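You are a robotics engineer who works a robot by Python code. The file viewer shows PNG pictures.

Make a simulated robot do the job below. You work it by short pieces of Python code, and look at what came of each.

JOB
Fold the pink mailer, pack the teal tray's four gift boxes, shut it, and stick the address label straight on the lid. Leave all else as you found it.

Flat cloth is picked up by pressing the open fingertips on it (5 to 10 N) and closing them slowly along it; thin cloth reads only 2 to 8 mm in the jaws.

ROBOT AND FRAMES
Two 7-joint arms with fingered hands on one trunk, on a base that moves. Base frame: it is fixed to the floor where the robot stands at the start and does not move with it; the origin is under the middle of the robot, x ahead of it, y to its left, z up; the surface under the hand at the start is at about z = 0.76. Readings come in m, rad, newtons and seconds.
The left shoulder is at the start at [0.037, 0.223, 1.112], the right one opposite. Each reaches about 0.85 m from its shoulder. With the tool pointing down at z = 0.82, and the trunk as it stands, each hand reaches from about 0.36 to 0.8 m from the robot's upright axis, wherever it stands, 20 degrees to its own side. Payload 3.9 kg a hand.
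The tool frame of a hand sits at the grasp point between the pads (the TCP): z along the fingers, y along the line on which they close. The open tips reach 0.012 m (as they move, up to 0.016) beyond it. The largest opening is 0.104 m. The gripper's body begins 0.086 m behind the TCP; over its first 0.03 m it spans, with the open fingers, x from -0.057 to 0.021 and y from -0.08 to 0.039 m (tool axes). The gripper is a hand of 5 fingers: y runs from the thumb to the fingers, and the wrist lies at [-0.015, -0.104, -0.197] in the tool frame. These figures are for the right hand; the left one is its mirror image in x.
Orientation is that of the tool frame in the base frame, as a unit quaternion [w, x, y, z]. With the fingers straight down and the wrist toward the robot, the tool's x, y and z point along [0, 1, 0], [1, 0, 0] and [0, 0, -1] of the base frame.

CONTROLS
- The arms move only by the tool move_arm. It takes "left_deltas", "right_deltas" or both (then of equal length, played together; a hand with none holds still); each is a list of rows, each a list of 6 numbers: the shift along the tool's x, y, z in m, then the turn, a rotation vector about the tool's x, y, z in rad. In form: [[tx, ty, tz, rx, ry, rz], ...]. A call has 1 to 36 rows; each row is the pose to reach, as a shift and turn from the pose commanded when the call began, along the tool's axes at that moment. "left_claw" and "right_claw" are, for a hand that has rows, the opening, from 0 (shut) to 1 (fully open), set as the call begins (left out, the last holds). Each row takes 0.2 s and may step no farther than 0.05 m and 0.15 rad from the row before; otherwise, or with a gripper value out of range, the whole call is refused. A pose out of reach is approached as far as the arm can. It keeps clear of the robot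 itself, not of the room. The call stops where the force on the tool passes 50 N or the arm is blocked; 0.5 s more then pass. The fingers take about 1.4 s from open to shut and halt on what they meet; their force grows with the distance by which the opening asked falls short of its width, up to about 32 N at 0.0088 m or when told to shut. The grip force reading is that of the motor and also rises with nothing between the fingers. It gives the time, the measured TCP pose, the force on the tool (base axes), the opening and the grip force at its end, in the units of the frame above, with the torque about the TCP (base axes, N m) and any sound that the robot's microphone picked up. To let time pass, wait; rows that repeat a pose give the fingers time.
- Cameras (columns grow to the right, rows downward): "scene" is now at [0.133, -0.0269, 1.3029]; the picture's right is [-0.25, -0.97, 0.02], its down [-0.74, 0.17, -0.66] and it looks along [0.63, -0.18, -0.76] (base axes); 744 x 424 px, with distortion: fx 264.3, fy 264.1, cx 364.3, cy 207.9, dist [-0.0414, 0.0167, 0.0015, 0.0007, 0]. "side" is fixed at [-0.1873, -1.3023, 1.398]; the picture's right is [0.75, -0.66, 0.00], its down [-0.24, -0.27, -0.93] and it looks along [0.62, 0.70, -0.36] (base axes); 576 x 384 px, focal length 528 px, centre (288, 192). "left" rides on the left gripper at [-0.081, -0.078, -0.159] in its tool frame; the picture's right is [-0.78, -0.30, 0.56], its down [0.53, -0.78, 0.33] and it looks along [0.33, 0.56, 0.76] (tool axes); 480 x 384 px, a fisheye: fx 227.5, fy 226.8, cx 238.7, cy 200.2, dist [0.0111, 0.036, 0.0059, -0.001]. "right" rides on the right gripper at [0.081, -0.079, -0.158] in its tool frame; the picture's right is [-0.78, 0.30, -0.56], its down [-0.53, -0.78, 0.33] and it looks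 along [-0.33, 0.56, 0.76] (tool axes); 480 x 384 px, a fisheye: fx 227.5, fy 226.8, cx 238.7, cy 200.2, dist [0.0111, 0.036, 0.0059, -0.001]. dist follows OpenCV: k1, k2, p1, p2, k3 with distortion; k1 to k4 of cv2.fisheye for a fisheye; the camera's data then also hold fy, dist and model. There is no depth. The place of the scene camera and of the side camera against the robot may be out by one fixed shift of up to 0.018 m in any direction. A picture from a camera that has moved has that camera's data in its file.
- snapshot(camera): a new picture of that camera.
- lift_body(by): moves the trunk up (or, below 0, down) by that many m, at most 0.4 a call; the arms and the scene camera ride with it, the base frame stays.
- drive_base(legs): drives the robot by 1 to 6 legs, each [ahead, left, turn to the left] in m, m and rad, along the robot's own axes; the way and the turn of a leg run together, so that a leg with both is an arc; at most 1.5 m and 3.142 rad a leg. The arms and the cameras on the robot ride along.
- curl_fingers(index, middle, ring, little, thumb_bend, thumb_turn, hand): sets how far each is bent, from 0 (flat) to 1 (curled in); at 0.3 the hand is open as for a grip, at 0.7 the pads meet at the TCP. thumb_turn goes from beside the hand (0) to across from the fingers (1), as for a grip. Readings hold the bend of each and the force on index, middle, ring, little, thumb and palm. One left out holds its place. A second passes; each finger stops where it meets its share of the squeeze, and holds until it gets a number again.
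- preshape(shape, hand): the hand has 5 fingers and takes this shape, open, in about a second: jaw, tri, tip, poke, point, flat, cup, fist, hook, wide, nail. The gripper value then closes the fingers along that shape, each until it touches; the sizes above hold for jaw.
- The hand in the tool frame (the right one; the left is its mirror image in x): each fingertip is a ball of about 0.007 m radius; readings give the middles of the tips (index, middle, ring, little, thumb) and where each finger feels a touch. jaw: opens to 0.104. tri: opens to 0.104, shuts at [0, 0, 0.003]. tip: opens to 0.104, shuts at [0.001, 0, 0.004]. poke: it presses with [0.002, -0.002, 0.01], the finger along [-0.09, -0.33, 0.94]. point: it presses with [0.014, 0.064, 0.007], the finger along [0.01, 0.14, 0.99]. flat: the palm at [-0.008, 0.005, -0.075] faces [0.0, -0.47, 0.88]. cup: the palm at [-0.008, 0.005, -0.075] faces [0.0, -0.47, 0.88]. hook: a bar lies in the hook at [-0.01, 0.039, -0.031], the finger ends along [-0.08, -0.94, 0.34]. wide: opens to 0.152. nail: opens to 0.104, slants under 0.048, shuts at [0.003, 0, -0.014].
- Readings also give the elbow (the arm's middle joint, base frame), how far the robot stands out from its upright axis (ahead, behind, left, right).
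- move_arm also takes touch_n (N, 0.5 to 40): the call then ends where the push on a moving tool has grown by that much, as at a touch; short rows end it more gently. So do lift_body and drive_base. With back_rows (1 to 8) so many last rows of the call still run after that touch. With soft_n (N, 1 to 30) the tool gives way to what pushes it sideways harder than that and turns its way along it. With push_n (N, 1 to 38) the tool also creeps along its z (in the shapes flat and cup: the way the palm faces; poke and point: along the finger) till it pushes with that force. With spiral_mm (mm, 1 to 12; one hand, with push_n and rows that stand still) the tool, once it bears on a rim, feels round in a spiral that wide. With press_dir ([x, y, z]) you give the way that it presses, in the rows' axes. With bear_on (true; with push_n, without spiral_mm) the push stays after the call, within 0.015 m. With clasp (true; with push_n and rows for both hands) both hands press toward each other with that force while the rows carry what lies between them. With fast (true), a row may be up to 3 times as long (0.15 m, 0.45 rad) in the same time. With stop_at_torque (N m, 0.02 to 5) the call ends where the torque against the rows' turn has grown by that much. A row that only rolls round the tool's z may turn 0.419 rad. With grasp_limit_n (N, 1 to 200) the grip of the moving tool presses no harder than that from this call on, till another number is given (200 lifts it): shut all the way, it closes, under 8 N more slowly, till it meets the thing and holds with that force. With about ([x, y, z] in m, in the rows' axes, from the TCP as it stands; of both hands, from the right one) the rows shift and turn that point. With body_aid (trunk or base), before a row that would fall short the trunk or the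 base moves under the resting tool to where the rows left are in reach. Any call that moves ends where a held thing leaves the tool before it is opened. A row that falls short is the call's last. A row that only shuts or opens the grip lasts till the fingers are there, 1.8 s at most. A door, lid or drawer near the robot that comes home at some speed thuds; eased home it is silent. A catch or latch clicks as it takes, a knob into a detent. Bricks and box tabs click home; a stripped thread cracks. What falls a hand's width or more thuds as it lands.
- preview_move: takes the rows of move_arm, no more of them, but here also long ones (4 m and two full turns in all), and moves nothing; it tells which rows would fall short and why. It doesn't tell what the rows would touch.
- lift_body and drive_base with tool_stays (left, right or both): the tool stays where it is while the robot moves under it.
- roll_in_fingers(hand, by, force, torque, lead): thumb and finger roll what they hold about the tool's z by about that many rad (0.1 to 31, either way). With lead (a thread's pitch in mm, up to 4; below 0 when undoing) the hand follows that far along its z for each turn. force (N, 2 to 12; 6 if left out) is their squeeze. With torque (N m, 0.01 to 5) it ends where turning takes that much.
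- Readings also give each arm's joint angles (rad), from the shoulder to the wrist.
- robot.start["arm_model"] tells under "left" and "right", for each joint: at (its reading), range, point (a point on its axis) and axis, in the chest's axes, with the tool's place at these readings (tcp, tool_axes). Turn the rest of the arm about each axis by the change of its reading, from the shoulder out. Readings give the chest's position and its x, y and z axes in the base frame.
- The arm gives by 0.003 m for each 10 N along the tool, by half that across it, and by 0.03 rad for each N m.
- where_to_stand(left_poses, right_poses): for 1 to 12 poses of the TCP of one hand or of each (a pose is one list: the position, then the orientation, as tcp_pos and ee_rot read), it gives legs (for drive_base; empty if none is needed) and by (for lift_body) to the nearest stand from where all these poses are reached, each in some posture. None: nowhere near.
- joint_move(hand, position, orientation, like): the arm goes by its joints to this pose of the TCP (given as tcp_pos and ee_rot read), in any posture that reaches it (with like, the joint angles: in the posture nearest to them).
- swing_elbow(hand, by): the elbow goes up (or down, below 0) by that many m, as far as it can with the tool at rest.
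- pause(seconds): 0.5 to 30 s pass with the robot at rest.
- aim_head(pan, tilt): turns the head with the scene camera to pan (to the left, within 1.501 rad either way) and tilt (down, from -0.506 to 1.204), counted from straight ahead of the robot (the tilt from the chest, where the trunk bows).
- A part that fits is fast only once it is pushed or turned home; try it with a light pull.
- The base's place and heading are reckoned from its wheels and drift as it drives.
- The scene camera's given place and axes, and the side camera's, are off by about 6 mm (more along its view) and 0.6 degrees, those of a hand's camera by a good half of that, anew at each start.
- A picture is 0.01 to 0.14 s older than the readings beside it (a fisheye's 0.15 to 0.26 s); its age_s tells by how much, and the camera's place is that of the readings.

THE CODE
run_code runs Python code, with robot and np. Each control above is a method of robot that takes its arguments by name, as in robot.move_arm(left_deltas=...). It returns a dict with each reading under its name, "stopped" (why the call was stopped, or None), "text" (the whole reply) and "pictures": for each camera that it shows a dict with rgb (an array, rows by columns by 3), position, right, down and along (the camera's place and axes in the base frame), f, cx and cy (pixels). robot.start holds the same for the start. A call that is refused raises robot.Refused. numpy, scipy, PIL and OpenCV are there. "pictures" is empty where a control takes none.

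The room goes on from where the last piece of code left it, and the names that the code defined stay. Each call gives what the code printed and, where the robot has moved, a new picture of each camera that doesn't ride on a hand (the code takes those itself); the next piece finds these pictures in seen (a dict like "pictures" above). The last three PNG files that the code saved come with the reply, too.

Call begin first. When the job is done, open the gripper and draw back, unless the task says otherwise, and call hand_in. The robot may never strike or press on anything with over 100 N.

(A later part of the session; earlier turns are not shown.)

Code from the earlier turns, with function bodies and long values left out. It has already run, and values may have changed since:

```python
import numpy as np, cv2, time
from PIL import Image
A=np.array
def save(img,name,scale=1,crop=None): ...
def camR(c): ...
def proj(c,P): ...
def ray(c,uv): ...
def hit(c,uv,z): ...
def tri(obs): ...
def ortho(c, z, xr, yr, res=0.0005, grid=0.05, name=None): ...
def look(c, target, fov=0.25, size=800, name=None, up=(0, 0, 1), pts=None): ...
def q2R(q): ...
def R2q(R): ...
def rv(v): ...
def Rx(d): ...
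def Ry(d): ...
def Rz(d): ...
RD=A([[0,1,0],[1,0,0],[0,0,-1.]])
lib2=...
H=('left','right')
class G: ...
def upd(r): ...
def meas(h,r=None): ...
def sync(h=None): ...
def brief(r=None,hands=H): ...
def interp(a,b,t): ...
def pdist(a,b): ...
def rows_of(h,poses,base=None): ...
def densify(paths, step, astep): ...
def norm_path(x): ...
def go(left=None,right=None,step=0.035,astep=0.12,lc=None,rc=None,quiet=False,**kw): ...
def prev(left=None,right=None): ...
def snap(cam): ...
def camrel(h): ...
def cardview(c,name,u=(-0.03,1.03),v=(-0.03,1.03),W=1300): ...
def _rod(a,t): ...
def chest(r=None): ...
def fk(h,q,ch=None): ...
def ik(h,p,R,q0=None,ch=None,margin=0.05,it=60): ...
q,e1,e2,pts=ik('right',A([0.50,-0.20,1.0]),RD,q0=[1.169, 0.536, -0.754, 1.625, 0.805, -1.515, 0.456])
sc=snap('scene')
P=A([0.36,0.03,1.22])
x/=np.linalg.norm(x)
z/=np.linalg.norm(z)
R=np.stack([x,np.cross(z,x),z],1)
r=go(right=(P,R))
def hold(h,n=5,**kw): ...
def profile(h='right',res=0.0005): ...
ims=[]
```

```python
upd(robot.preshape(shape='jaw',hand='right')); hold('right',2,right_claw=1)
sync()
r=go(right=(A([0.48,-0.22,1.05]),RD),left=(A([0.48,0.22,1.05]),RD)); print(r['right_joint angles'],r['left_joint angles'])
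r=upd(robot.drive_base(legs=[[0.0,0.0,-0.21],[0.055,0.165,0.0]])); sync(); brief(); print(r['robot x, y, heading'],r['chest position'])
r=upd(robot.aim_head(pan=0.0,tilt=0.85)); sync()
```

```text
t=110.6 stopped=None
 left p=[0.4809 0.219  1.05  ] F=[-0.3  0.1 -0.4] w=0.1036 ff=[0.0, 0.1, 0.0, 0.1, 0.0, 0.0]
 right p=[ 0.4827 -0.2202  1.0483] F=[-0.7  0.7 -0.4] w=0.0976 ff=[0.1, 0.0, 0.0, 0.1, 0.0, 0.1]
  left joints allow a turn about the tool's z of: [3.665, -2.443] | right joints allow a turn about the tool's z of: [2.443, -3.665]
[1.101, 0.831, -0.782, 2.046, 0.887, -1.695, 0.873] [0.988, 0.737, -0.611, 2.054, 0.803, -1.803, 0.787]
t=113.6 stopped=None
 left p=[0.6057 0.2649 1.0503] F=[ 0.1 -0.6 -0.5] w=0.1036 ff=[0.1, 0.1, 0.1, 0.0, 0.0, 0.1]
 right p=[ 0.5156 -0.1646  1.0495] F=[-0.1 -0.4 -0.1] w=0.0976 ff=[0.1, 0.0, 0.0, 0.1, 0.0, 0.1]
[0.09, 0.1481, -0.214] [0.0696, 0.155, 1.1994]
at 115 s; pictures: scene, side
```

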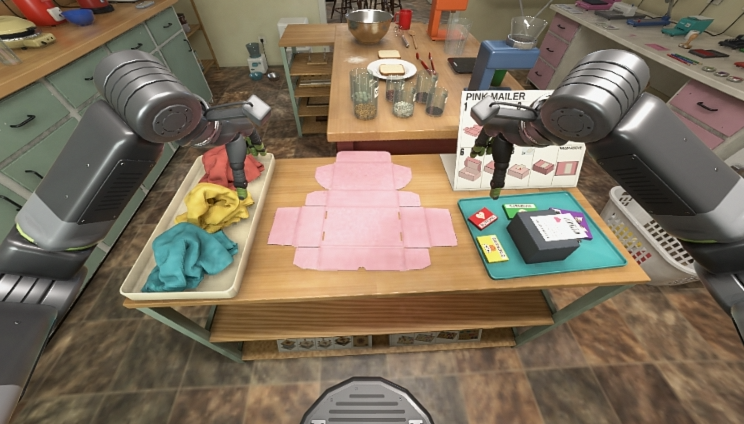

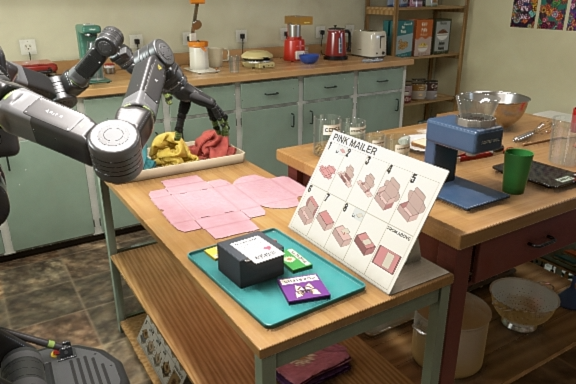

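```python
lib4 = r'''
RW=rv([0,0,-0.214]); PW=A([0.09,0.148,0.0])
def toW(p): return RW.T@(A(p,float)-PW)
def meas(h,r=None):
    r=r or G.r
    return toW(r[h+'_tcp_pos']), RW.T@q2R(r[h+'_ee_rot'])
def force(h,r=None): return RW.T@A((r or G.r)[h+'_wrist_force'])
def chest(r=None):
    r=r or G.r; M=A(r['chest axes']).T; u,s,vt=np.linalg.svd(M); return toW(r['chest position']),RW.T@u@vt
def camW(c):
    c=dict(c); c['position']=toW(c['position'])
    for k in ('right','down','along'): c[k]=RW.T@c[k]
    return c
G.cal={}
def applycal(c,cam):
    c=dict(c); c['cam']=cam; c['raw']=(c['position'].copy(),camR(c))
    if cam in G.cal:
        x=G.cal[cam]; R=camR(c); c['position']=c['position']+R@x[:3]; R=R@rv(x[3:6]); c['right'],c['down'],c['along']=R.T
    return c
def snap(cam):
    c=applycal(camW(robot.snapshot(camera=cam)['pictures'][cam]),cam); G.pics.append((cam,c)); return c
def tips(h,r=None):
    p,R=meas(h,r); return p+A((r or G.r)[h+'_fingertips'])@R.T
def brief(r=None,hands=H):
    r=r or G.r
    s='t=%.1f stopped=%s'%(r['clock'],r['stopped'])
    for h in hands:
        s+='\n %s p=%s F=%s w=%.4f ff=%s'%(h,meas(h,r)[0],np.round(force(h,r),1),r[h+'_gripper_width'],r[h+'_finger forces'])
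    std=('tcp_pos','ee_rot','wrist_force','wrist_torque','gripper_width','gripper_force','shape','bend','finger forces','fingertips','joint angles','elbow')
    skip=[h+'_'+k for h in H for k in std]+['clock','trunk travel','robot x','stands out','chest ','head pan','left joints allow','right joints allow']
    ex=[ln for ln in r['text'].split('\n') if not any(ln.startswith(k) for k in skip)]
    if ex: s+='\n  '+' | '.join(ex)
    print(s)
def hold(h,n=5,**kw):
    return upd(robot.move_arm(**{h+'_deltas':[[0]*6]*n},**kw))
def jmove(h,p,R,like=None):
    kw={} if like is None else dict(like=[float(x) for x in like])
    r=upd(robot.joint_move(hand=h,position=[float(x) for x in RW@A(p)+PW],orientation=R2q(RW@R),**kw)); sync(h); return r
def shape(h,s,wait=0.0):
    r=upd(robot.preshape(shape=s,hand=h))
    if wait: r=upd(robot.pause(seconds=wait))
    return r
def curl(h,**kw): return upd(robot.curl_fingers(hand=h,**kw))
def pause(s=0.5): return upd(robot.pause(seconds=s))
def mv(h,x,**kw): return go(**{h:x},**kw)
def rel(h,d,**kw):
    p,R=G.cmd[h]; return go(**{h:(p+A(d,float),R)},**kw)
def at(pt,loc,R):
    # pose that puts tool-frame point loc at world point pt
    return (A(pt,float)-R@A(loc,float),R)
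'''
open('/workdir/runs/start0/lib4.py','w').write(lib4); exec(lib4); sync()
print(G.cmd)
sc=snap('scene'); ortho(sc,0.76,(0.28,0.95),(-0.6,0.45),res=0.001,name='a.png')
```

```text
{'left': (array([0.4795, 0.2224, 1.0488]), array([[-0.0042,  1.    ,  0.0013],
       [ 1.    ,  0.0042,  0.0016],
       [ 0.0016,  0.0013, -1.    ]])), 'right': (array([ 0.4828, -0.2169,  1.0495]), array([[-0.0042,  1.    ,  0.0003],
       [ 1.    ,  0.0042, -0.0028],
       [-0.0028,  0.0003, -1.    ]]))}
at 117 s; pictures: a.png
```

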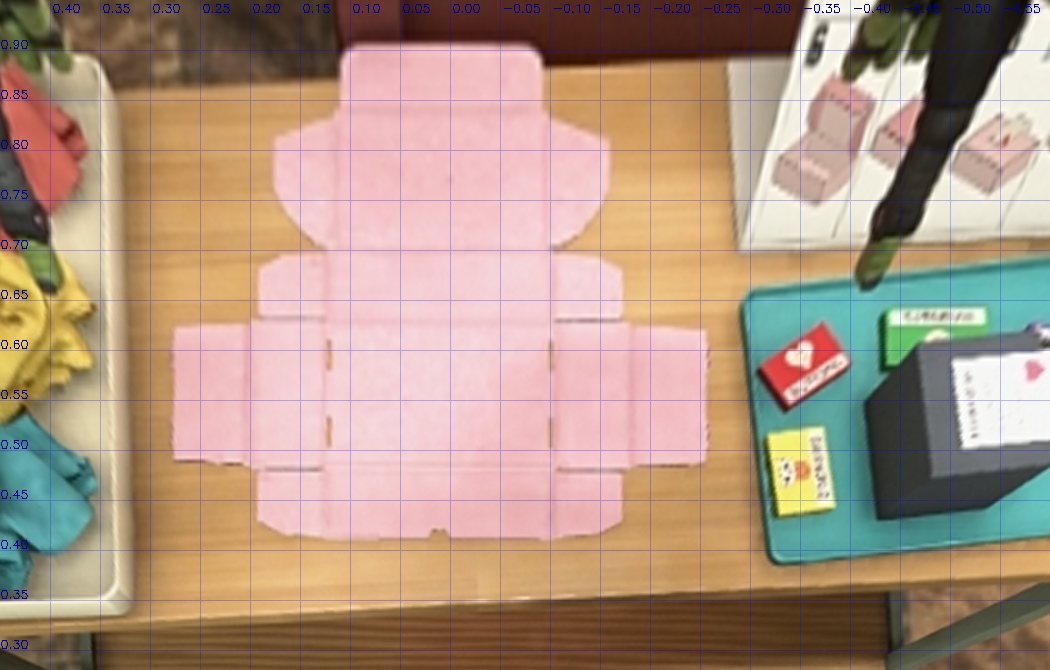

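```python
CAL=[]
for h in H: shape(h,'poke')
for (lp,ly,rp,ry) in [((0.50,0.17,0.98),-20,(0.50,-0.17,0.98),20),((0.62,0.19,0.92),-45,(0.62,-0.19,0.92),45),((0.50,0.22,0.86),-30,(0.50,-0.20,0.86),30),((0.42,0.24,0.80),-10,(0.42,-0.22,0.80),10)]:
    go(left=(A(lp),Rz(ly)@RD),right=(A(rp),Rz(ry)@RD),quiet=True); pause(0.5)
    CAL.append((snap('left'),snap('right'),snap('scene'),G.r))
save(np.vstack([np.hstack([c[0]['rgb'],c[1]['rgb']]) for c in CAL[:2]]),'a.png',1.5)
save(np.vstack([np.hstack([c[0]['rgb'],c[1]['rgb']]) for c in CAL[2:]]),'b.png',1.5)
for h in H:
    r=rel(h,(0,0,-0.05),step=0.002,touch_n=2.0); print(tips(h)[0], r[h+'_bend'])
    pause(0.5); brief(hands=[h]); print(tips(h)[0])
    rel(h,(0,0,0.03),quiet=True)
```

```text
t=134.0 stopped=stopped in row 17 (left hand): the force on the tool changed by as much as was asked; the commanded pose now lies on the row's line, as far along as the tool got
 left p=[0.4201 0.241  0.7717] F=[-0.8 -0.3  0.7] w=0.0003 ff=[0.4, 0.0, 0.1, 0.1, 0.0, 0.0]
  left_touch: [[-0.0037, 0.0046, 0.0119], -, -, -, -] | stopped in row 17 (left hand): the force on the tool changed by as much as was asked; the commanded pose now lies on the row's line, as far along as the tool got
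[0.4207 0.2387 0.7694] [0.71, 0.93, 0.95, 0.96, 1.0, 1.0]
t=134.5 stopped=None
 left p=[0.42   0.2411 0.7717] F=[ 0.2 -0.1 -0.3] w=0.0003 ff=[0.3, 0.0, 0.0, 0.1, 0.1, 0.0]
  left_mean force: [0.28, -0.05, 0.4] | left_touch: [[-0.0047, 0.0039, 0.0115], -, -, -, -] | right_mean force: [-0.06, -0.09, -0.29]
[0.4206 0.2387 0.7694]
t=139.8 stopped=stopped in row 18 (right hand): the force on the tool changed by as much as was asked; the commanded pose now lies on the row's line, as far along as the tool got
 right p=[ 0.4203 -0.2178  0.771 ] F=[-0.5  1.1  1.5] w=0.0001 ff=[0.7, 0.1, 0.1, 0.0, 0.0, 0.0]
  right_touch: [[0.0055, 0.0029, 0.0115], -, -, -, -] | stopped in row 18 (right hand): the force on the tool changed by as much as was asked; the commanded pose now lies on the row's line, as far along as the tool got
[ 0.4197 -0.2169  0.7677] [0.71, 0.93, 0.95, 0.96, 1.0, 1.0]
t=140.3 stopped=None
 right p=[ 0.4188 -0.2181  0.7706] F=[-0.  -0.3 -0.1] w=0.0001 ff=[0.0, 0.1, 0.0, 0.1, 0.0, 0.1]
  left_mean force: [0.05, 0.17, 0.01] | right_mean force: [0.08, 0.15, 0.21]
[ 0.4167 -0.2154  0.7687]
at 141 s; pictures: scene, side, a.png, b.png
```

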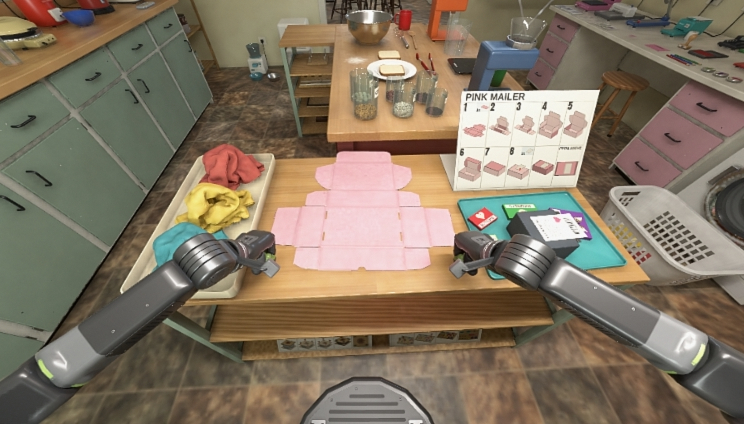

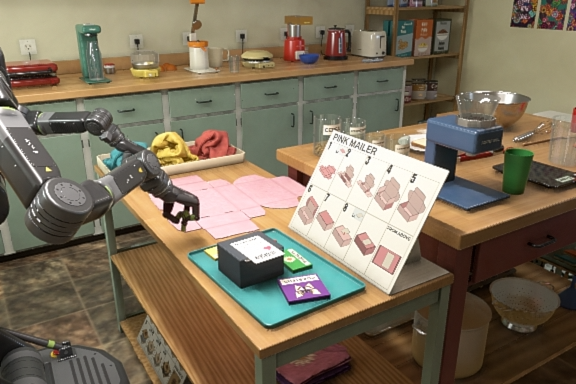

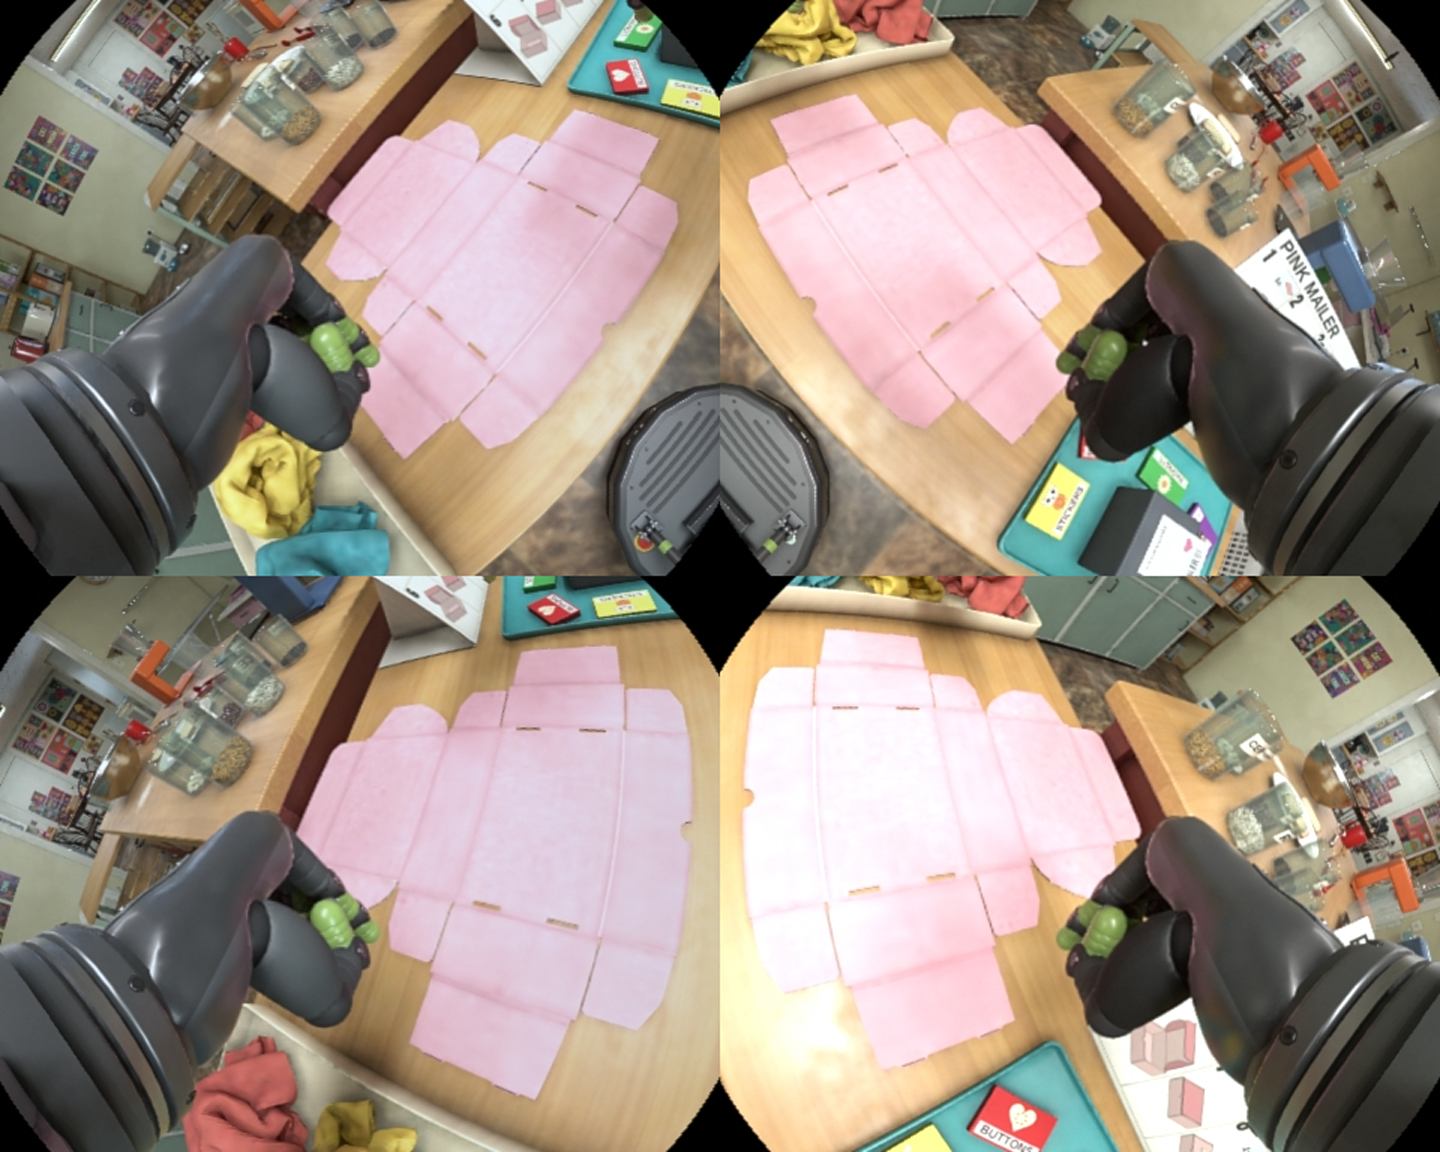

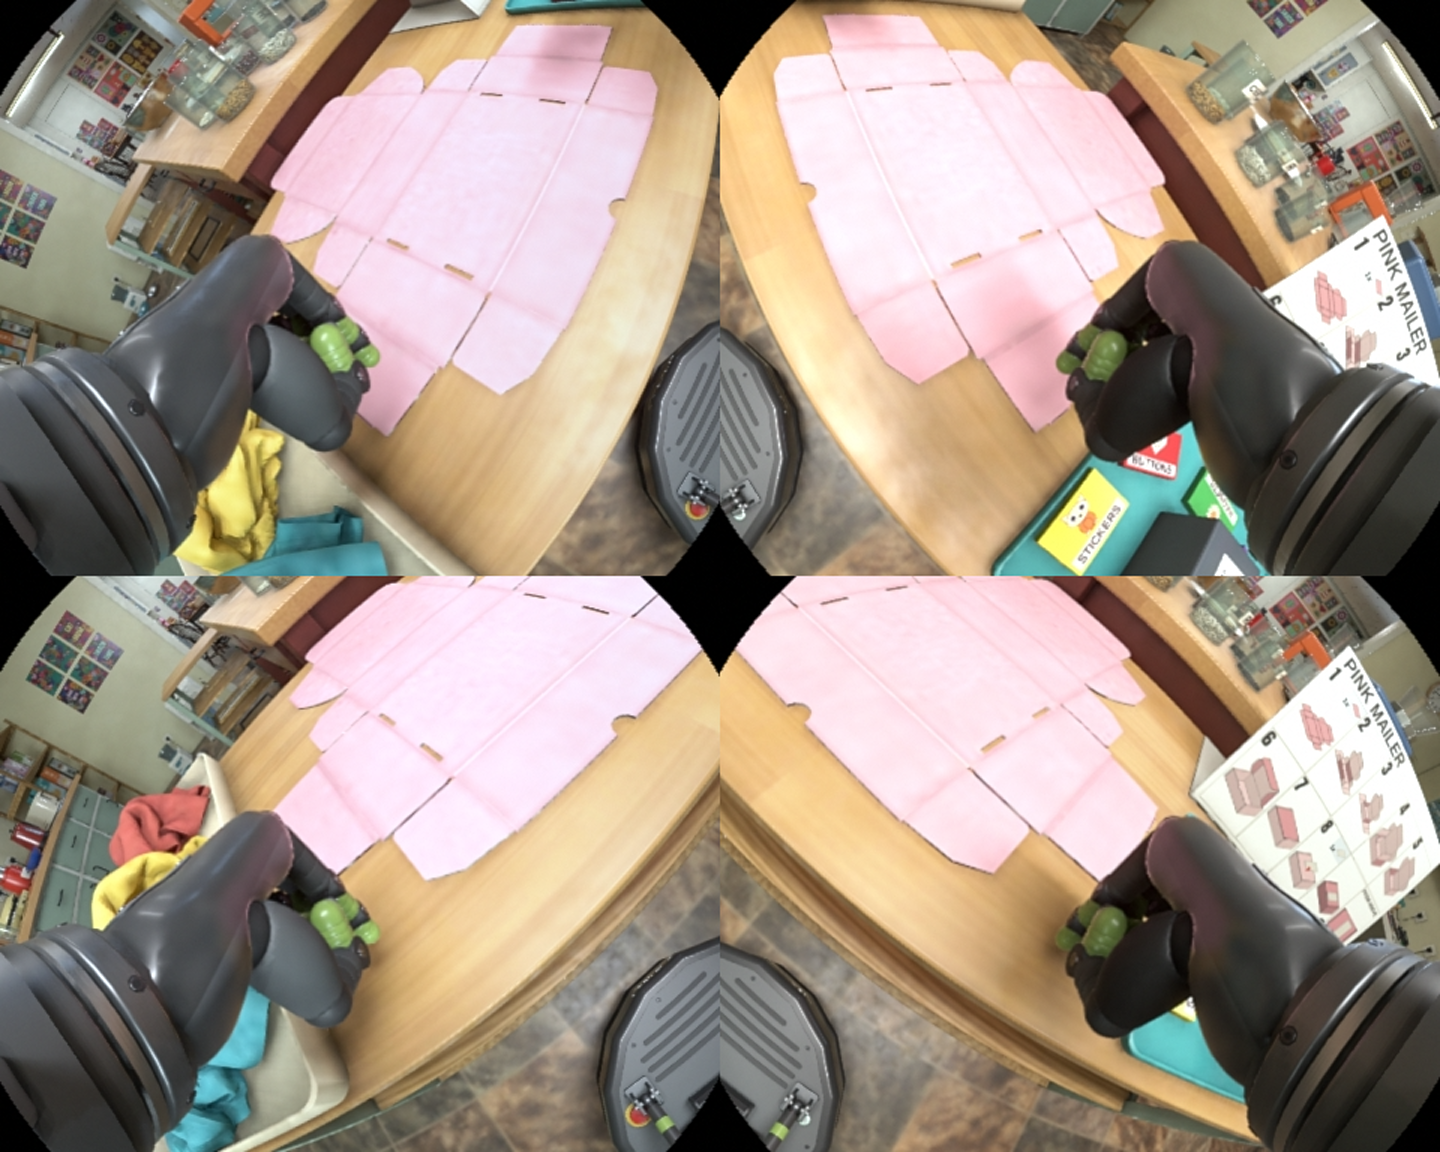

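```python
ZT=0.760
ortho(CAL[1][0],ZT+0.0015,(0.40,0.72),(-0.02,0.32),res=0.0003,grid=0.02,name='a.png')
ortho(CAL[1][1],ZT+0.0015,(0.40,0.72),(-0.28,0.06),res=0.0003,grid=0.02,name='b.png')
ortho(CAL[1][1],ZT+0.0015,(0.62,0.94),(-0.2,0.22),res=0.0004,grid=0.02,name='c.png')
```

```text
at 141 s; pictures: a.png, b.png, c.png
```

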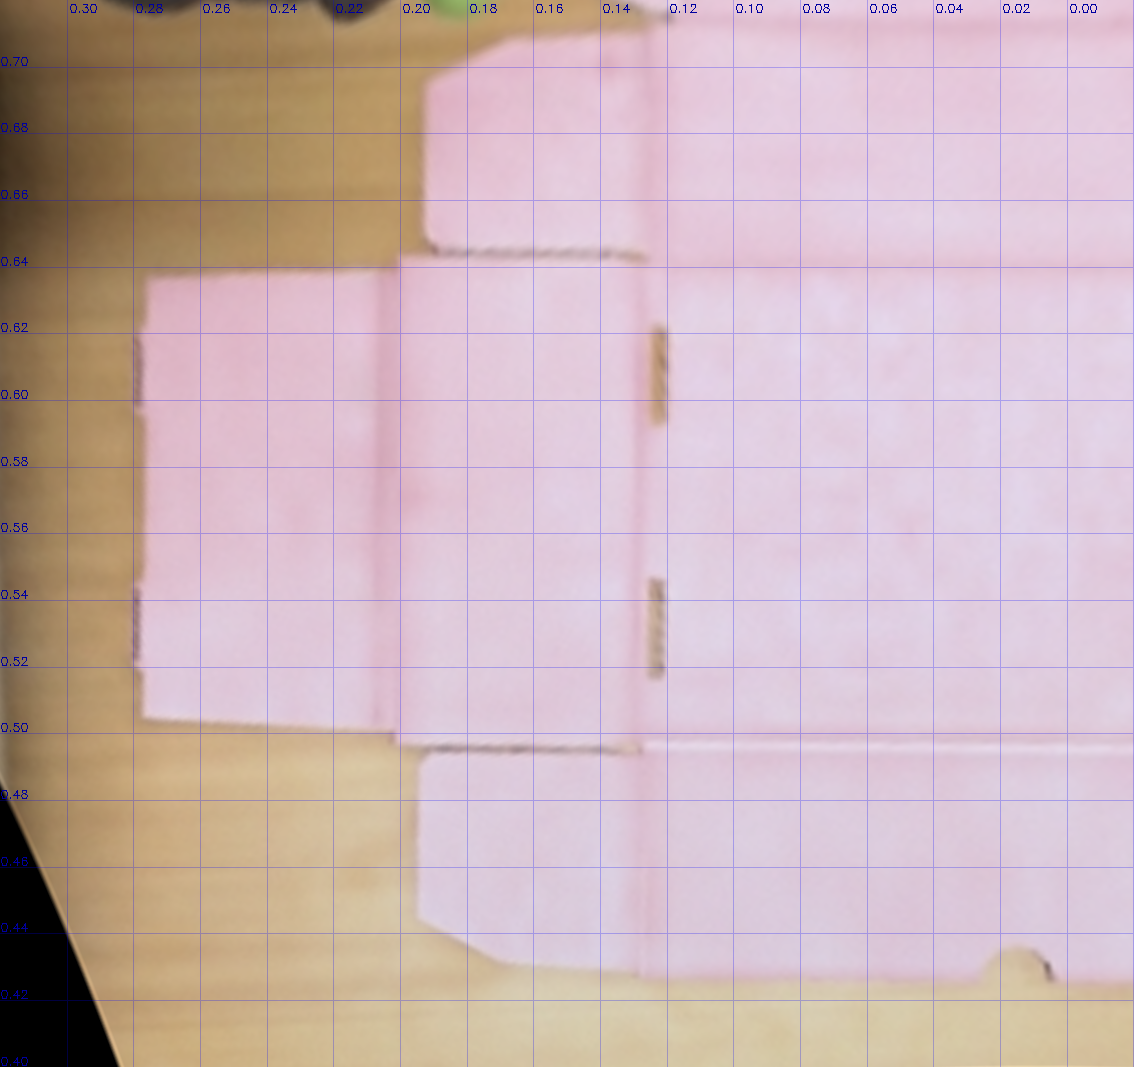

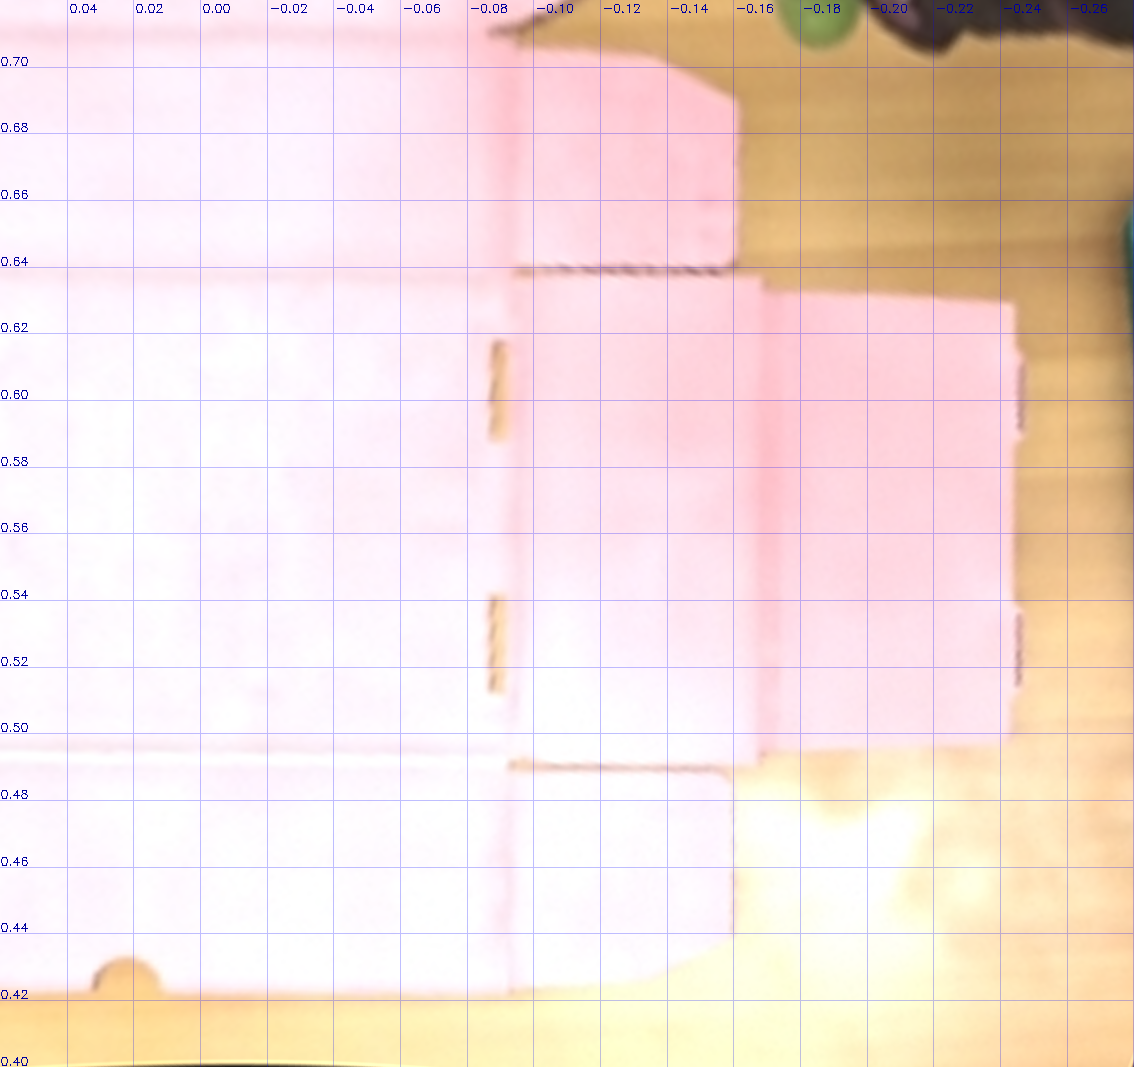

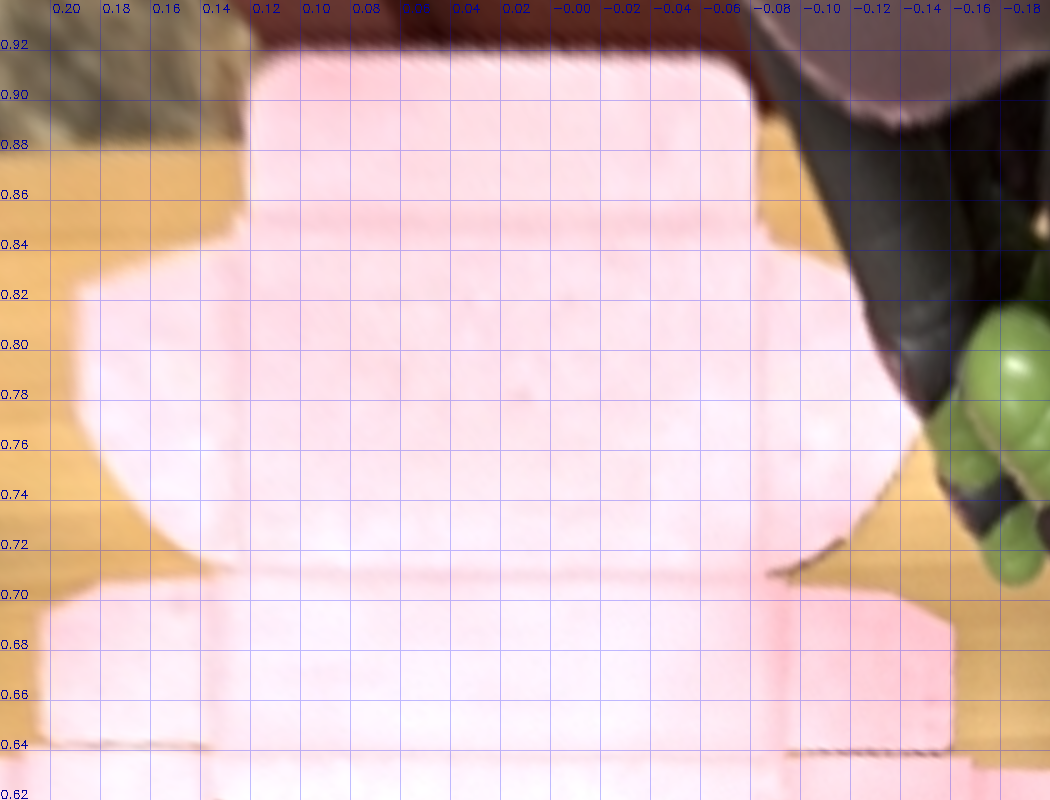

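```python
from scipy.optimize import least_squares
from scipy.ndimage import map_coordinates, gaussian_filter1d
def pinkness(im):
    a=im.astype(float)+8; return (a[...,2]/a[...,0])
names=['uf','ve','vi','ui0','ui1','ut','vt','vd','ue1','ub1','vs','us']
P0=dict(uf=-0.1425,ve=0.1795,vi=0.262,ui0=0.0695,ui1=0.0665,ut=0.350,vt=0.102,vd=0.170,ue1=-0.139,ub1=0.141,vs=0.108,us=0.0378)
def edges(P):
    E=[]
    def seg(a,b,n,k=5):
        for t in np.linspace(0,1,k): E.append((A(a)*(1-t)+A(b)*t,A(n,float)))
    for s in (1,-1):
        seg((P['uf'],s*0.02),(P['uf'],s*0.10),(-1,0))
        seg((-0.118,s*P['ve']),(-0.085,s*P['ve']),(0,s))
        seg((0.118,s*P['ve']),(0.085,s*P['ve']),(0,s))
        seg((-0.015,s*P['vi']),(0.015,s*P['vi']),(0,s))
        for w in (1,-1): seg((w*P['ui0'],s*0.20),(w*P['ui1'],s*0.255),(w,0))
        seg((0.215,s*P['vd']),(0.25,s*P['vd']),(0,s),3)
        seg((0.29,s*P['vt']),(0.305,s*P['vt']),(0,s),3)
        seg((P['ue1'],s*0.125),(P['ue1'],s*0.14),(-1,0),3)
    return A([e[0] for e in E]),A([e[1] for e in E])
def flat2w(uv,pose,z=ZT+0.001):
    c,s=np.cos(pose[2]),np.sin(pose[2]); uv=A(uv); return np.stack([pose[0]+c*uv[...,0]-s*uv[...,1],pose[1]+s*uv[...,0]+c*uv[...,1],np.full(uv.shape[:-1],z)],-1)
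def withcal(c,x):
    p,R=c['raw']; d=dict(c); d['position']=p+R@x[:3]; d['right'],d['down'],d['along']=(R@rv(x[3:6])).T; return d
views=[c for row in CAL for c in row[:2]]+[sc,CAL[3][2]]
cal={'left':np.zeros(6),'right':np.zeros(6),'scene':np.zeros(6)}; pose=A([0.567,0.018,0.005]); P=dict(P0)
for it,W in enumerate([0.018,0.008,0.004,0.004]):
    E,N=edges(P); obs=[]
    for vi,c in enumerate(views):
        cc=withcal(c,cal[c['cam']]); pk=pinkness(c['rgb']); br=c['rgb'].astype(float).mean(2)
        Ww=W if c['cam']=='scene' else min(W,0.009)
        ts=np.linspace(-Ww-0.004,Ww+0.004,81)
        for k in range(len(E)):
            uv=proj(cc,flat2w(E[k]+ts[:,None]*N[k],pose))
            if uv.min()<3 or uv[:,0].max()>pk.shape[1]-4 or uv[:,1].max()>pk.shape[0]-4: continue
            v=map_coordinates(pk,[uv[:,1],uv[:,0]],order=1); b=map_coordinates(br,[uv[:,1],uv[:,0]],order=1)
            hi,lo=v[:8].mean(),v[-8:].mean()
            if hi-lo<0.15 or b[:8].mean()<150 or b[-8:].mean()<90 or b[-8:].mean()>225 or hi<0.75 or lo>0.75: continue
            bl=map_coordinates(c['rgb'][...,2].astype(float),[uv[:,1],uv[:,0]],order=1); hi,lo=bl[:8].mean(),bl[-8:].mean()
            j=np.where((bl[:-1]>=(hi+lo)/2)&(bl[1:]<(hi+lo)/2))[0]
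            if len(j)!=1: continue
            j=j[0]; f=(bl[j]-(hi+lo)/2)/(bl[j]-bl[j+1]); obs.append((vi,k,uv[j]*(1-f)+uv[j+1]*f))
    def res(x,full=False):
        ca={'left':x[:6],'right':x[6:12],'scene':x[12:18]}; po=x[18:21]; PP=dict(zip(names,x[21:])); E,N=edges(PP); out=[]
        Ew=flat2w(E,po); Nw=flat2w(E+N,po)-Ew
        for vi,c in enumerate(views):
            o=[(k,uv) for v,k,uv in obs if v==vi]
            if not o: continue
            ks=[a for a,b in o]; Q=hit(withcal(c,ca[c['cam']]),A([b for a,b in o]),ZT+0.001).reshape(-1,3)
            out.append(((Q-Ew[ks])*Nw[ks]).sum(1)/(0.0005 if c['cam']!='scene' else 0.001))
        if full: return out
        pri=np.r_[x[:3]/0.003,x[3:6]/0.006,x[6:9]/0.003,x[9:12]/0.006,x[12:15]/0.012,x[15:18]/0.01,(x[21:]-A([P0[n] for n in names]))/0.003]
        return np.r_[np.concatenate(out),pri]
    x0=np.r_[cal['left'],cal['right'],cal['scene'],pose,[P[n] for n in names]]
    s=least_squares(res,x0,loss='soft_l1',x_scale=0.001); x=s.x
    cal={'left':x[:6],'right':x[6:12],'scene':x[12:18]}; pose=x[18:21]; P=dict(zip(names,x[21:]))
    print(len(obs),[ (len(o),round(float(np.std(o)),2)) for o in res(x,True)])
print(cal,pose,{k:round(v,4) for k,v in P.items()})
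G.cal=cal
```

```text
589 [(64, 4.76), (69, 2.67), (59, 1.68), (59, 0.96), (52, 1.18), (67, 1.88), (36, 1.25), (37, 1.63), (74, 1.69), (72, 1.73)]
600 [(67, 0.86), (69, 3.11), (58, 1.88), (61, 0.8), (52, 0.94), (68, 1.27), (35, 1.21), (37, 1.55), (78, 0.48), (75, 0.48)]
604 [(66, 0.8), (69, 3.08), (59, 1.79), (61, 0.8), (56, 0.9), (68, 1.23), (35, 1.13), (37, 1.56), (78, 0.49), (75, 0.5)]
604 [(66, 0.8), (69, 3.08), (59, 1.79), (61, 0.8), (56, 0.91), (68, 1.23), (35, 1.13), (37, 1.56), (78, 0.49), (75, 0.5)]
{'left': array([ 0.0011,  0.0013, -0.003 , -0.0094,  0.0011, -0.0003]), 'right': array([-0.0005,  0.0015,  0.0011, -0.0032, -0.0024, -0.0056]), 'scene': array([-0.0074, -0.004 ,  0.0132,  0.0026,  0.0007,  0.0001])} [ 0.5639  0.0171 -0.0053] {'uf': np.float64(-0.1424), 've': np.float64(0.1801), 'vi': np.float64(0.263), 'ui0': np.float64(0.0684), 'ui1': np.float64(0.0662), 'ut': np.float64(0.35), 'vt': np.float64(0.1001), 'vd': np.float64(0.166), 'ue1': np.float64(-0.1395), 'ub1': np.float64(0.141), 'vs': np.float64(0.108), 'us': np.float64(0.0378)}
at 141 s; pictures: none, as the robot has not moved
```

```python
lib5 = r'''
ZT=0.760
U0,V0=0.0715,0.1135
def _m(poly,s): return [(u,s*v) for u,v in poly]
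# name: (parent, hinge point(u,v), outward direction(u,v), polygon)
PAN={'base':(None,None,None,[(-U0,-V0),(U0,-V0),(U0,V0),(-U0,V0)]),
 'F':('base',(-U0,0),(-1,0),[(-U0,-0.111),(-0.1424,-0.111),(-0.1424,0.111),(-U0,0.111)]),
 'B':('base',(U0,0),(1,0),[(U0,-0.111),(0.1435,-0.111),(0.1435,0.111),(U0,0.111)]),
 'lid':('B',(0.1435,0),(1,0),[(0.1435,-0.105),(0.285,-0.105),(0.285,0.105),(0.1435,0.105)]),
 'tuck':('lid',(0.285,0),(1,0),[(0.285,-0.101),(0.333,-0.101),(0.346,-0.095),(0.351,-0.083),(0.351,0.083),(0.346,0.095),(0.333,0.101),(0.285,0.101)])}
for s,n in ((1,'L'),(-1,'R')):
    PAN['eF'+n]=('F',(0,s*0.111),(0,s),_m([(-0.074,0.111),(-0.1395,0.111),(-0.138,0.153),(-0.124,0.180),(-0.074,0.180)],s))
    PAN['eB'+n]=('B',(0,s*0.111),(0,s),_m([(0.075,0.111),(0.141,0.111),(0.139,0.153),(0.126,0.180),(0.075,0.180)],s))
    PAN['o'+n]=('base',(0,s*V0),(0,s),_m([(-0.0725,V0),(-0.0725,0.1865),(0.0725,0.1865),(0.0725,V0)],s))
    PAN['s'+n]=('o'+n,(0,s*0.1865),(0,s),_m([(-0.069,0.1865),(-0.069,0.192),(0.069,0.192),(0.069,0.1865)],s))
    PAN['i'+n]=('s'+n,(0,s*0.192),(0,s),_m([(-0.069,0.192),(-0.066,0.2625),(0.066,0.2625),(0.069,0.192)],s))
    PAN['d'+n]=('lid',(0,s*0.105),(0,s),_m([(0.145,0.105),(0.150,0.122),(0.165,0.140),(0.188,0.157),(0.212,0.167),(0.257,0.167),(0.278,0.105)],s))
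G.ang={k:0.0 for k in PAN}; G.box=A([0.5639,0.0171,-0.0053])
def ptf(name,ang=None,box=None):
    ang=G.ang if ang is None else ang; box=G.box if box is None else box
    par,hp,d,poly=PAN[name]
    if par is None: return rv([0,0,box[2]]),A([box[0],box[1],ZT+0.001])
    R,t=ptf(par,ang,box); ax=np.cross([d[0],d[1],0],[0,0,1.]); Ri=rv(ax*np.radians(ang[name])); h=A([hp[0],hp[1],0.])
    return R@Ri,t+R@(h-Ri@h)
def ppt(name,u,v,w=0.0,box=None,**ang):
    a=dict(G.ang); a.update(ang); R,t=ptf(name,a,box); return R@A([u,v,w])+t
def bw(u,v,z=0.0):
    return A([G.box[0],G.box[1],ZT])+rv([0,0,G.box[2]])@A([u,v,z])
def wb(p):
    return (A(p)-A([G.box[0],G.box[1],ZT]))@rv([0,0,G.box[2]])
def BR(R): return rv([0,0,G.box[2]])@R
def overlay(c,im=None,only=None,col=(0,0,255)):
    im=(c['rgb'] if im is None else im).copy(); ov=im.copy()
    for n in (only or PAN):
        R,t=ptf(n); poly=A([(u,v,0) for u,v in PAN[n][3]])@R.T+t
        uv=proj(c,poly)
        if uv.min()>-5000 and uv.max()<20000: cv2.polylines(ov,[np.round(uv*16).astype(np.int32)],True,col,1,cv2.LINE_AA,4)
    return cv2.addWeighted(im,0.5,ov,0.5,0)
G.v={}
def view(cam,target=None,fov=0.45,size=700,ov=True,key=None,c=None,only=None):
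    c=c or snap(cam); target=bw(0,0,0.04) if target is None else target
    d=A(target)-c['position']; up=(0,0,1) if abs(d[2])/np.linalg.norm(d)<0.93 else (1,0,0)
    vc=look(c,target,fov,size,up=up); G.v[key or cam]=vc
    return overlay(vc,only=only) if ov else vc['rgb']
def views(target=None,fov=0.45,cams=('scene','side','left','right'),size=700,ov=True,name='a.png',only=None):
    ims=[view(c,target,fov,size,ov,only=only) for c in cams]
    if len(ims)==4: im=np.vstack([np.hstack(ims[:2]),np.hstack(ims[2:])])
    else: im=np.hstack(ims)
    G.mos=(cams,size); Image.fromarray(im).save(name)
def px(x,y):
    cams,size=G.mos; Hh=int(size*0.75); i=int(x//size); j=int(y//Hh); k=j*2+i if len(cams)==4 else i
    return G.v[cams[k]],(x-i*size,y-j*Hh)
def fit(obs,free,boxfree=False,setit=True):
    # obs: (panel,u,v,x,y) in the last mosaic
    from scipy.optimize import least_squares
    def res(z):
        a=dict(zip(free,z[:len(free)])); b=G.box+z[len(free):]*A([0.001,0.001,0.01]) if boxfree else G.box; o=[]
        for n,u,v,x,y in obs:
            c,uv=px(x,y); o+=list(proj(c,ppt(n,u,v,box=b,**a))-A(uv))
        return A(o)
    s=least_squares(res,np.r_[[G.ang[f] for f in free],np.zeros(3 if boxfree else 0)])
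    if setit:
        G.ang.update(zip(free,map(float,s.x)))
        if boxfree: G.box=G.box+s.x[len(free):]*A([0.001,0.001,0.01])
    print('fit',dict(zip(free,np.round(s.x,1))),G.box,'res',np.round(s.fun,1))
'''
open('/workdir/runs/start0/lib5.py','w').write(lib5); exec(lib5)
print({k:list(np.round(v,5)) for k,v in G.cal.items()})
views(fov=0.65,target=bw(0.05,0,0))
```

```text
{'left': [np.float64(0.00112), np.float64(0.00129), np.float64(-0.00299), np.float64(-0.00936), np.float64(0.00114), np.float64(-0.00032)], 'right': [np.float64(-0.00047), np.float64(0.00155), np.float64(0.00111), np.float64(-0.00324), np.float64(-0.00244), np.float64(-0.00561)], 'scene': [np.float64(-0.00739), np.float64(-0.00398), np.float64(0.01323), np.float64(0.00258), np.float64(0.00067), np.float64(0.00013)]}
at 141 s; pictures: a.png
```

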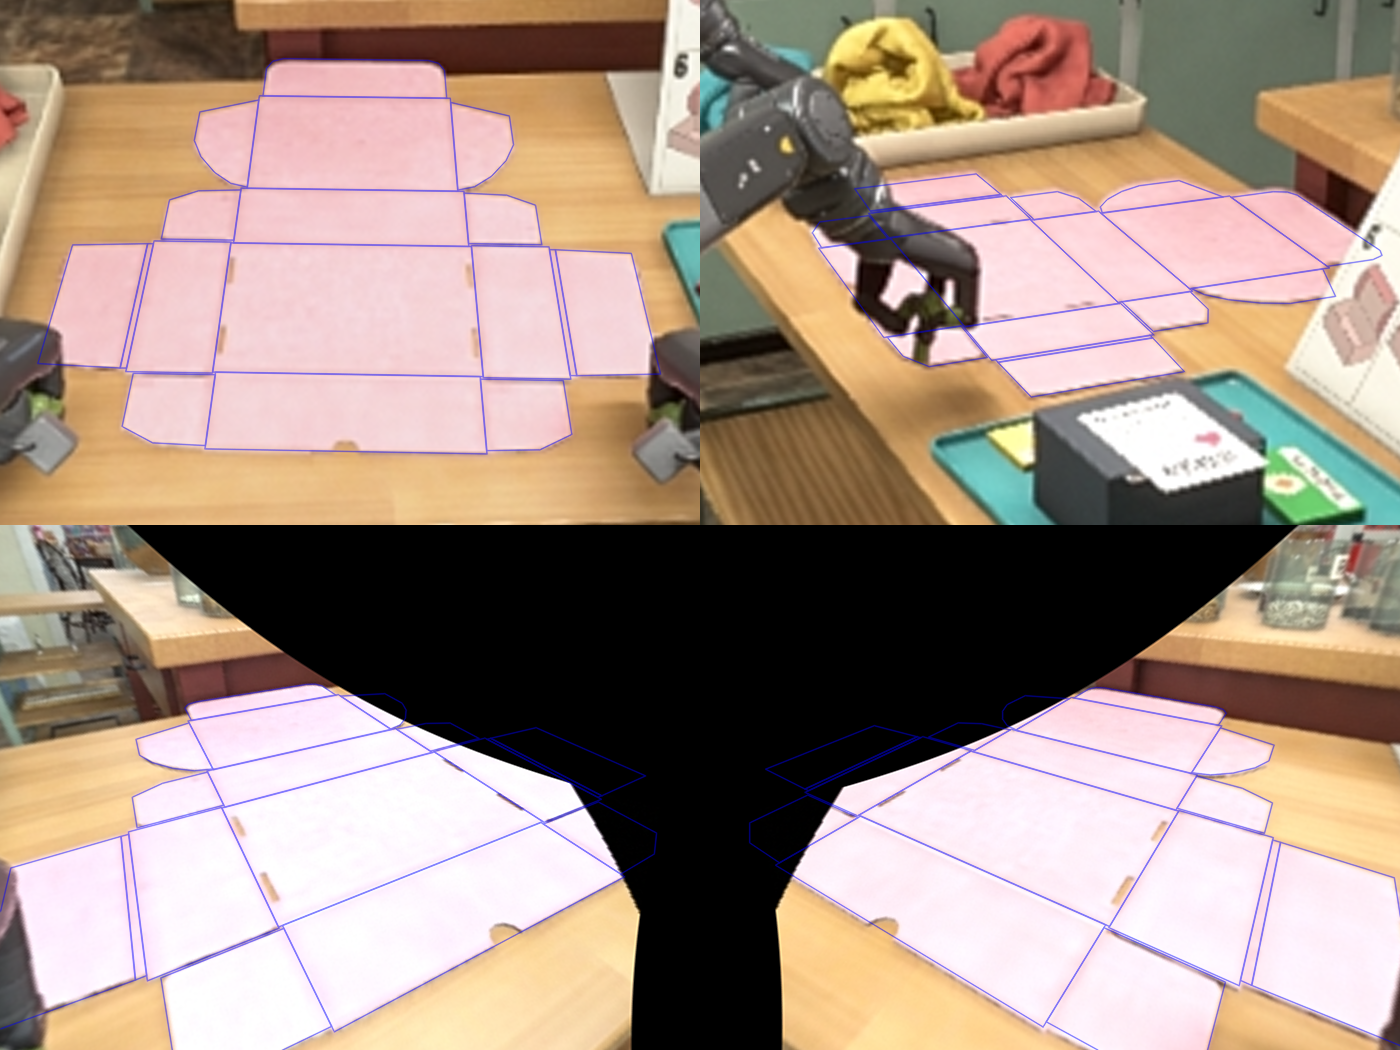

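```python
POKE={'right':A([0.003,0.001,0.0035]),'left':A([-0.003,0.001,0.0035])}
RT=0.008
Rl=BR(Rz(-55)@RD)
go(left=[(A([0.45,0.22,0.86]),Rz(-30)@RD),at(bw(0.03,0.075,0.03),POKE['left'],Rl)],right=(A([0.42,-0.15,0.84]),RD),quiet=True)
shape('right','nail'); hold('right',6,right_claw=0.33); print(G.r['right_bend'],G.r['right_fingertips'])
curl('right',index=1.0); pause(0.5); print(G.r['right_bend'],G.r['right_fingertips'],G.r['right_shape'])
mv('left',at(bw(0.03,0.075,0.0125),POKE['left'],Rl),quiet=True)
r=hold('left',8,push_n=6,bear_on=True,press_dir=[0,0,1]); sync('left'); brief(hands=['left']); print(wb(tips('left')[0]))
```

```text
Traceback (most recent call last):
  File "code18", line 5, in <module>
    go(left=[(A([0.45,0.22,0.86]),Rz(-30)@RD),at(bw(0.03,0.075,0.03),POKE['left'],Rl)],right=(A([0.42,-0.15,0.84]),RD),quiet=True)
    ~~^^^^^^^^^^^^^^^^^^^^^^^^^^^^^^^^^^^^^^^^^^^^^^^^^^^^^^^^^^^^^^^^^^^^^^^^^^^^^^^^^^^^^^^^^^^^^^^^^^^^^^^^^^^^^^^^^^^^^^^^^^^^
IndexError: list index out of range
at 141 s; pictures: none, as the robot has not moved
```

```python
lib2=lib2.replace("    D=densify(paths,step,astep);","    m=max(len(v) for v in paths.values()); paths={h:v+[v[-1]]*(m-len(v)) for h,v in paths.items()}\n    D=densify(paths,step,astep);")
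open('/workdir/runs/start0/lib2.py','w').write(lib2)
i=lib2.index('def go('); j=lib2.index('def prev('); exec(lib2[i:j])
go(left=[(A([0.45,0.22,0.86]),Rz(-30)@RD),at(bw(0.03,0.075,0.03),POKE['left'],Rl)],right=(A([0.42,-0.15,0.84]),RD),quiet=True)
shape('right','nail'); hold('right',6,right_claw=0.33); print(G.r['right_bend'],G.r['right_fingertips'])
curl('right',index=1.0); pause(0.5); print(G.r['right_bend'],G.r['right_fingertips'],G.r['right_shape'])
mv('left',at(bw(0.03,0.075,0.0125),POKE['left'],Rl),quiet=True)
r=hold('left',8,push_n=6,bear_on=True,press_dir=[0,0,1]); sync('left'); brief(hands=['left']); print(wb(tips('left')[0]))
```

```text
[0.69, 0.93, 0.95, 0.96, 0.48, 1.0] [[0.002, 0.0239, -0.0142], [-0.0083, -0.003, -0.0467], [-0.0254, -0.0071, -0.0549], [-0.0373, -0.0079, -0.0617], [0.0017, -0.0253, -0.0152]]
[0.98, 0.93, 0.95, 0.96, 0.48, 1.0] [[0.0053, -0.0091, -0.0549], [-0.0083, -0.003, -0.0467], [-0.0254, -0.0071, -0.0549], [-0.0373, -0.0079, -0.0617], [0.0017, -0.0253, -0.0152]] fingers
t=153.1 stopped=None
 left p=[0.5944 0.0923 0.7732] F=[-0.1 -0.1  7.1] w=0.0003 ff=[6.5, 0.0, 0.0, 0.0, 0.0, 0.0]
  left_mean force: [0.27, 0.08, 4.97] | left_still pressing with: 6 | left_touch: [[-0.0056, 0.0032, 0.0104], -, -, -, -] | right_mean force: [0.0, 0.14, 0.09]
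[0.0281 0.0743 0.01  ]
at 153 s; pictures: scene, side
```

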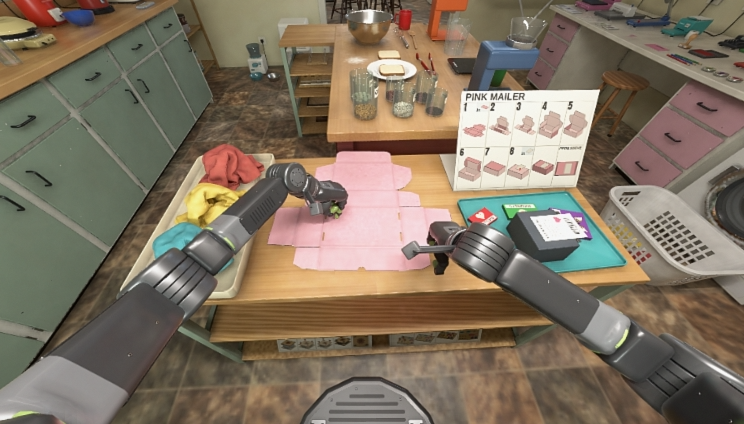

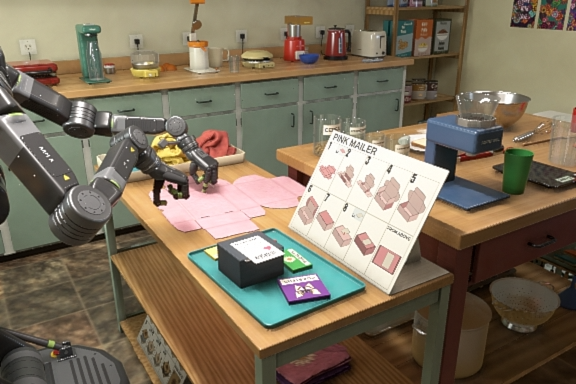

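```python
NT={'right':A([0.0017,-0.025,-0.015]),'left':A([-0.0017,-0.025,-0.015])}
Rr=BR(RD)
mv('right',[at(bw(-0.160,-0.05,0.05),NT['right'],Rr),at(bw(-0.160,-0.05,0.013),NT['right'],Rr)],quiet=True)
r=hold('right',8,push_n=3); sync('right'); brief(hands=['right']); print(wb(tips('right')[4]))
for i in range(4):
    r=rel('right',(0.005,0,0),step=0.001,push_n=3); print(wb(tips('right')[4]))
views(target=bw(-0.13,-0.05,0),fov=0.25,ov=True)
```

```text
t=157.4 stopped=None
 right p=[ 0.4264 -0.0336  0.7523] F=[-1.3 -0.4  3.5] w=0.0316 ff=[0.0, 0.0, 0.1, 0.0, 3.5, 0.0]
  left_mean force: [-1.52, 0.99, 6.07] | left_still pressing with: 6 | left_touch: [[-0.0047, 0.005, 0.0106], -, -, -, -] | right_mean force: [0.07, 0.39, 1.24] | right_touch: [-, -, -, -, [0.0018, -0.0253, -0.0079]]
[-0.1619 -0.0493  0.0074]
t=159.0 stopped=None
 right p=[ 0.4301 -0.0355  0.7529] F=[-1.5  0.5  2.6] w=0.0323 ff=[0.0, 0.0, 0.0, 0.0, 2.7, 0.0]
  left_still pressing with: 6 | left_touch: [[-0.005, 0.004, 0.0103], -, -, -, -] | right_touch: [-, -, -, -, [0.001, -0.0262, -0.0068]]
[-0.1586 -0.0509  0.007 ]
t=160.6 stopped=None
 right p=[ 0.437  -0.0351  0.7532] F=[-1.5  0.4  3. ] w=0.0323 ff=[0.0, 0.0, 0.1, 0.0, 2.5, 0.0]
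  left_still pressing with: 6 | left_touch: [[-0.0074, -0.0064, 0.0082], -, -, -, -] | right_touch: [-, -, -, -, [0.0006, -0.0263, -0.0067]]
[-0.1517 -0.0505  0.0073]
t=162.2 stopped=None
 right p=[ 0.4413 -0.0337  0.7518] F=[-0.7  0.3  2.7] w=0.0323 ff=[0.1, 0.0, 0.0, 0.0, 2.8, 0.1]
  left_still pressing with: 6 | left_touch: [[-0.0068, -0.0083, 0.0068], -, -, -, -] | right_touch: [-, -, -, -, [0.0015, -0.0265, -0.007]]
[-0.1474 -0.0492  0.0059]
t=163.7 stopped=None
 right p=[ 0.4442 -0.0352  0.753 ] F=[-4.  -1.4  2.9] w=0.0326 ff=[0.1, 0.1, 0.0, 0.0, 5.0, 0.1]
  left_still pressing with: 6 | left_touch: [[-0.0063, -0.0051, 0.0083], -, -, -, -] | right_touch: [-, -, -, -, [-0.0001, -0.0225, -0.0084]]
[-0.1458 -0.0512  0.008 ]
at 164 s; pictures: scene, side, a.png
```

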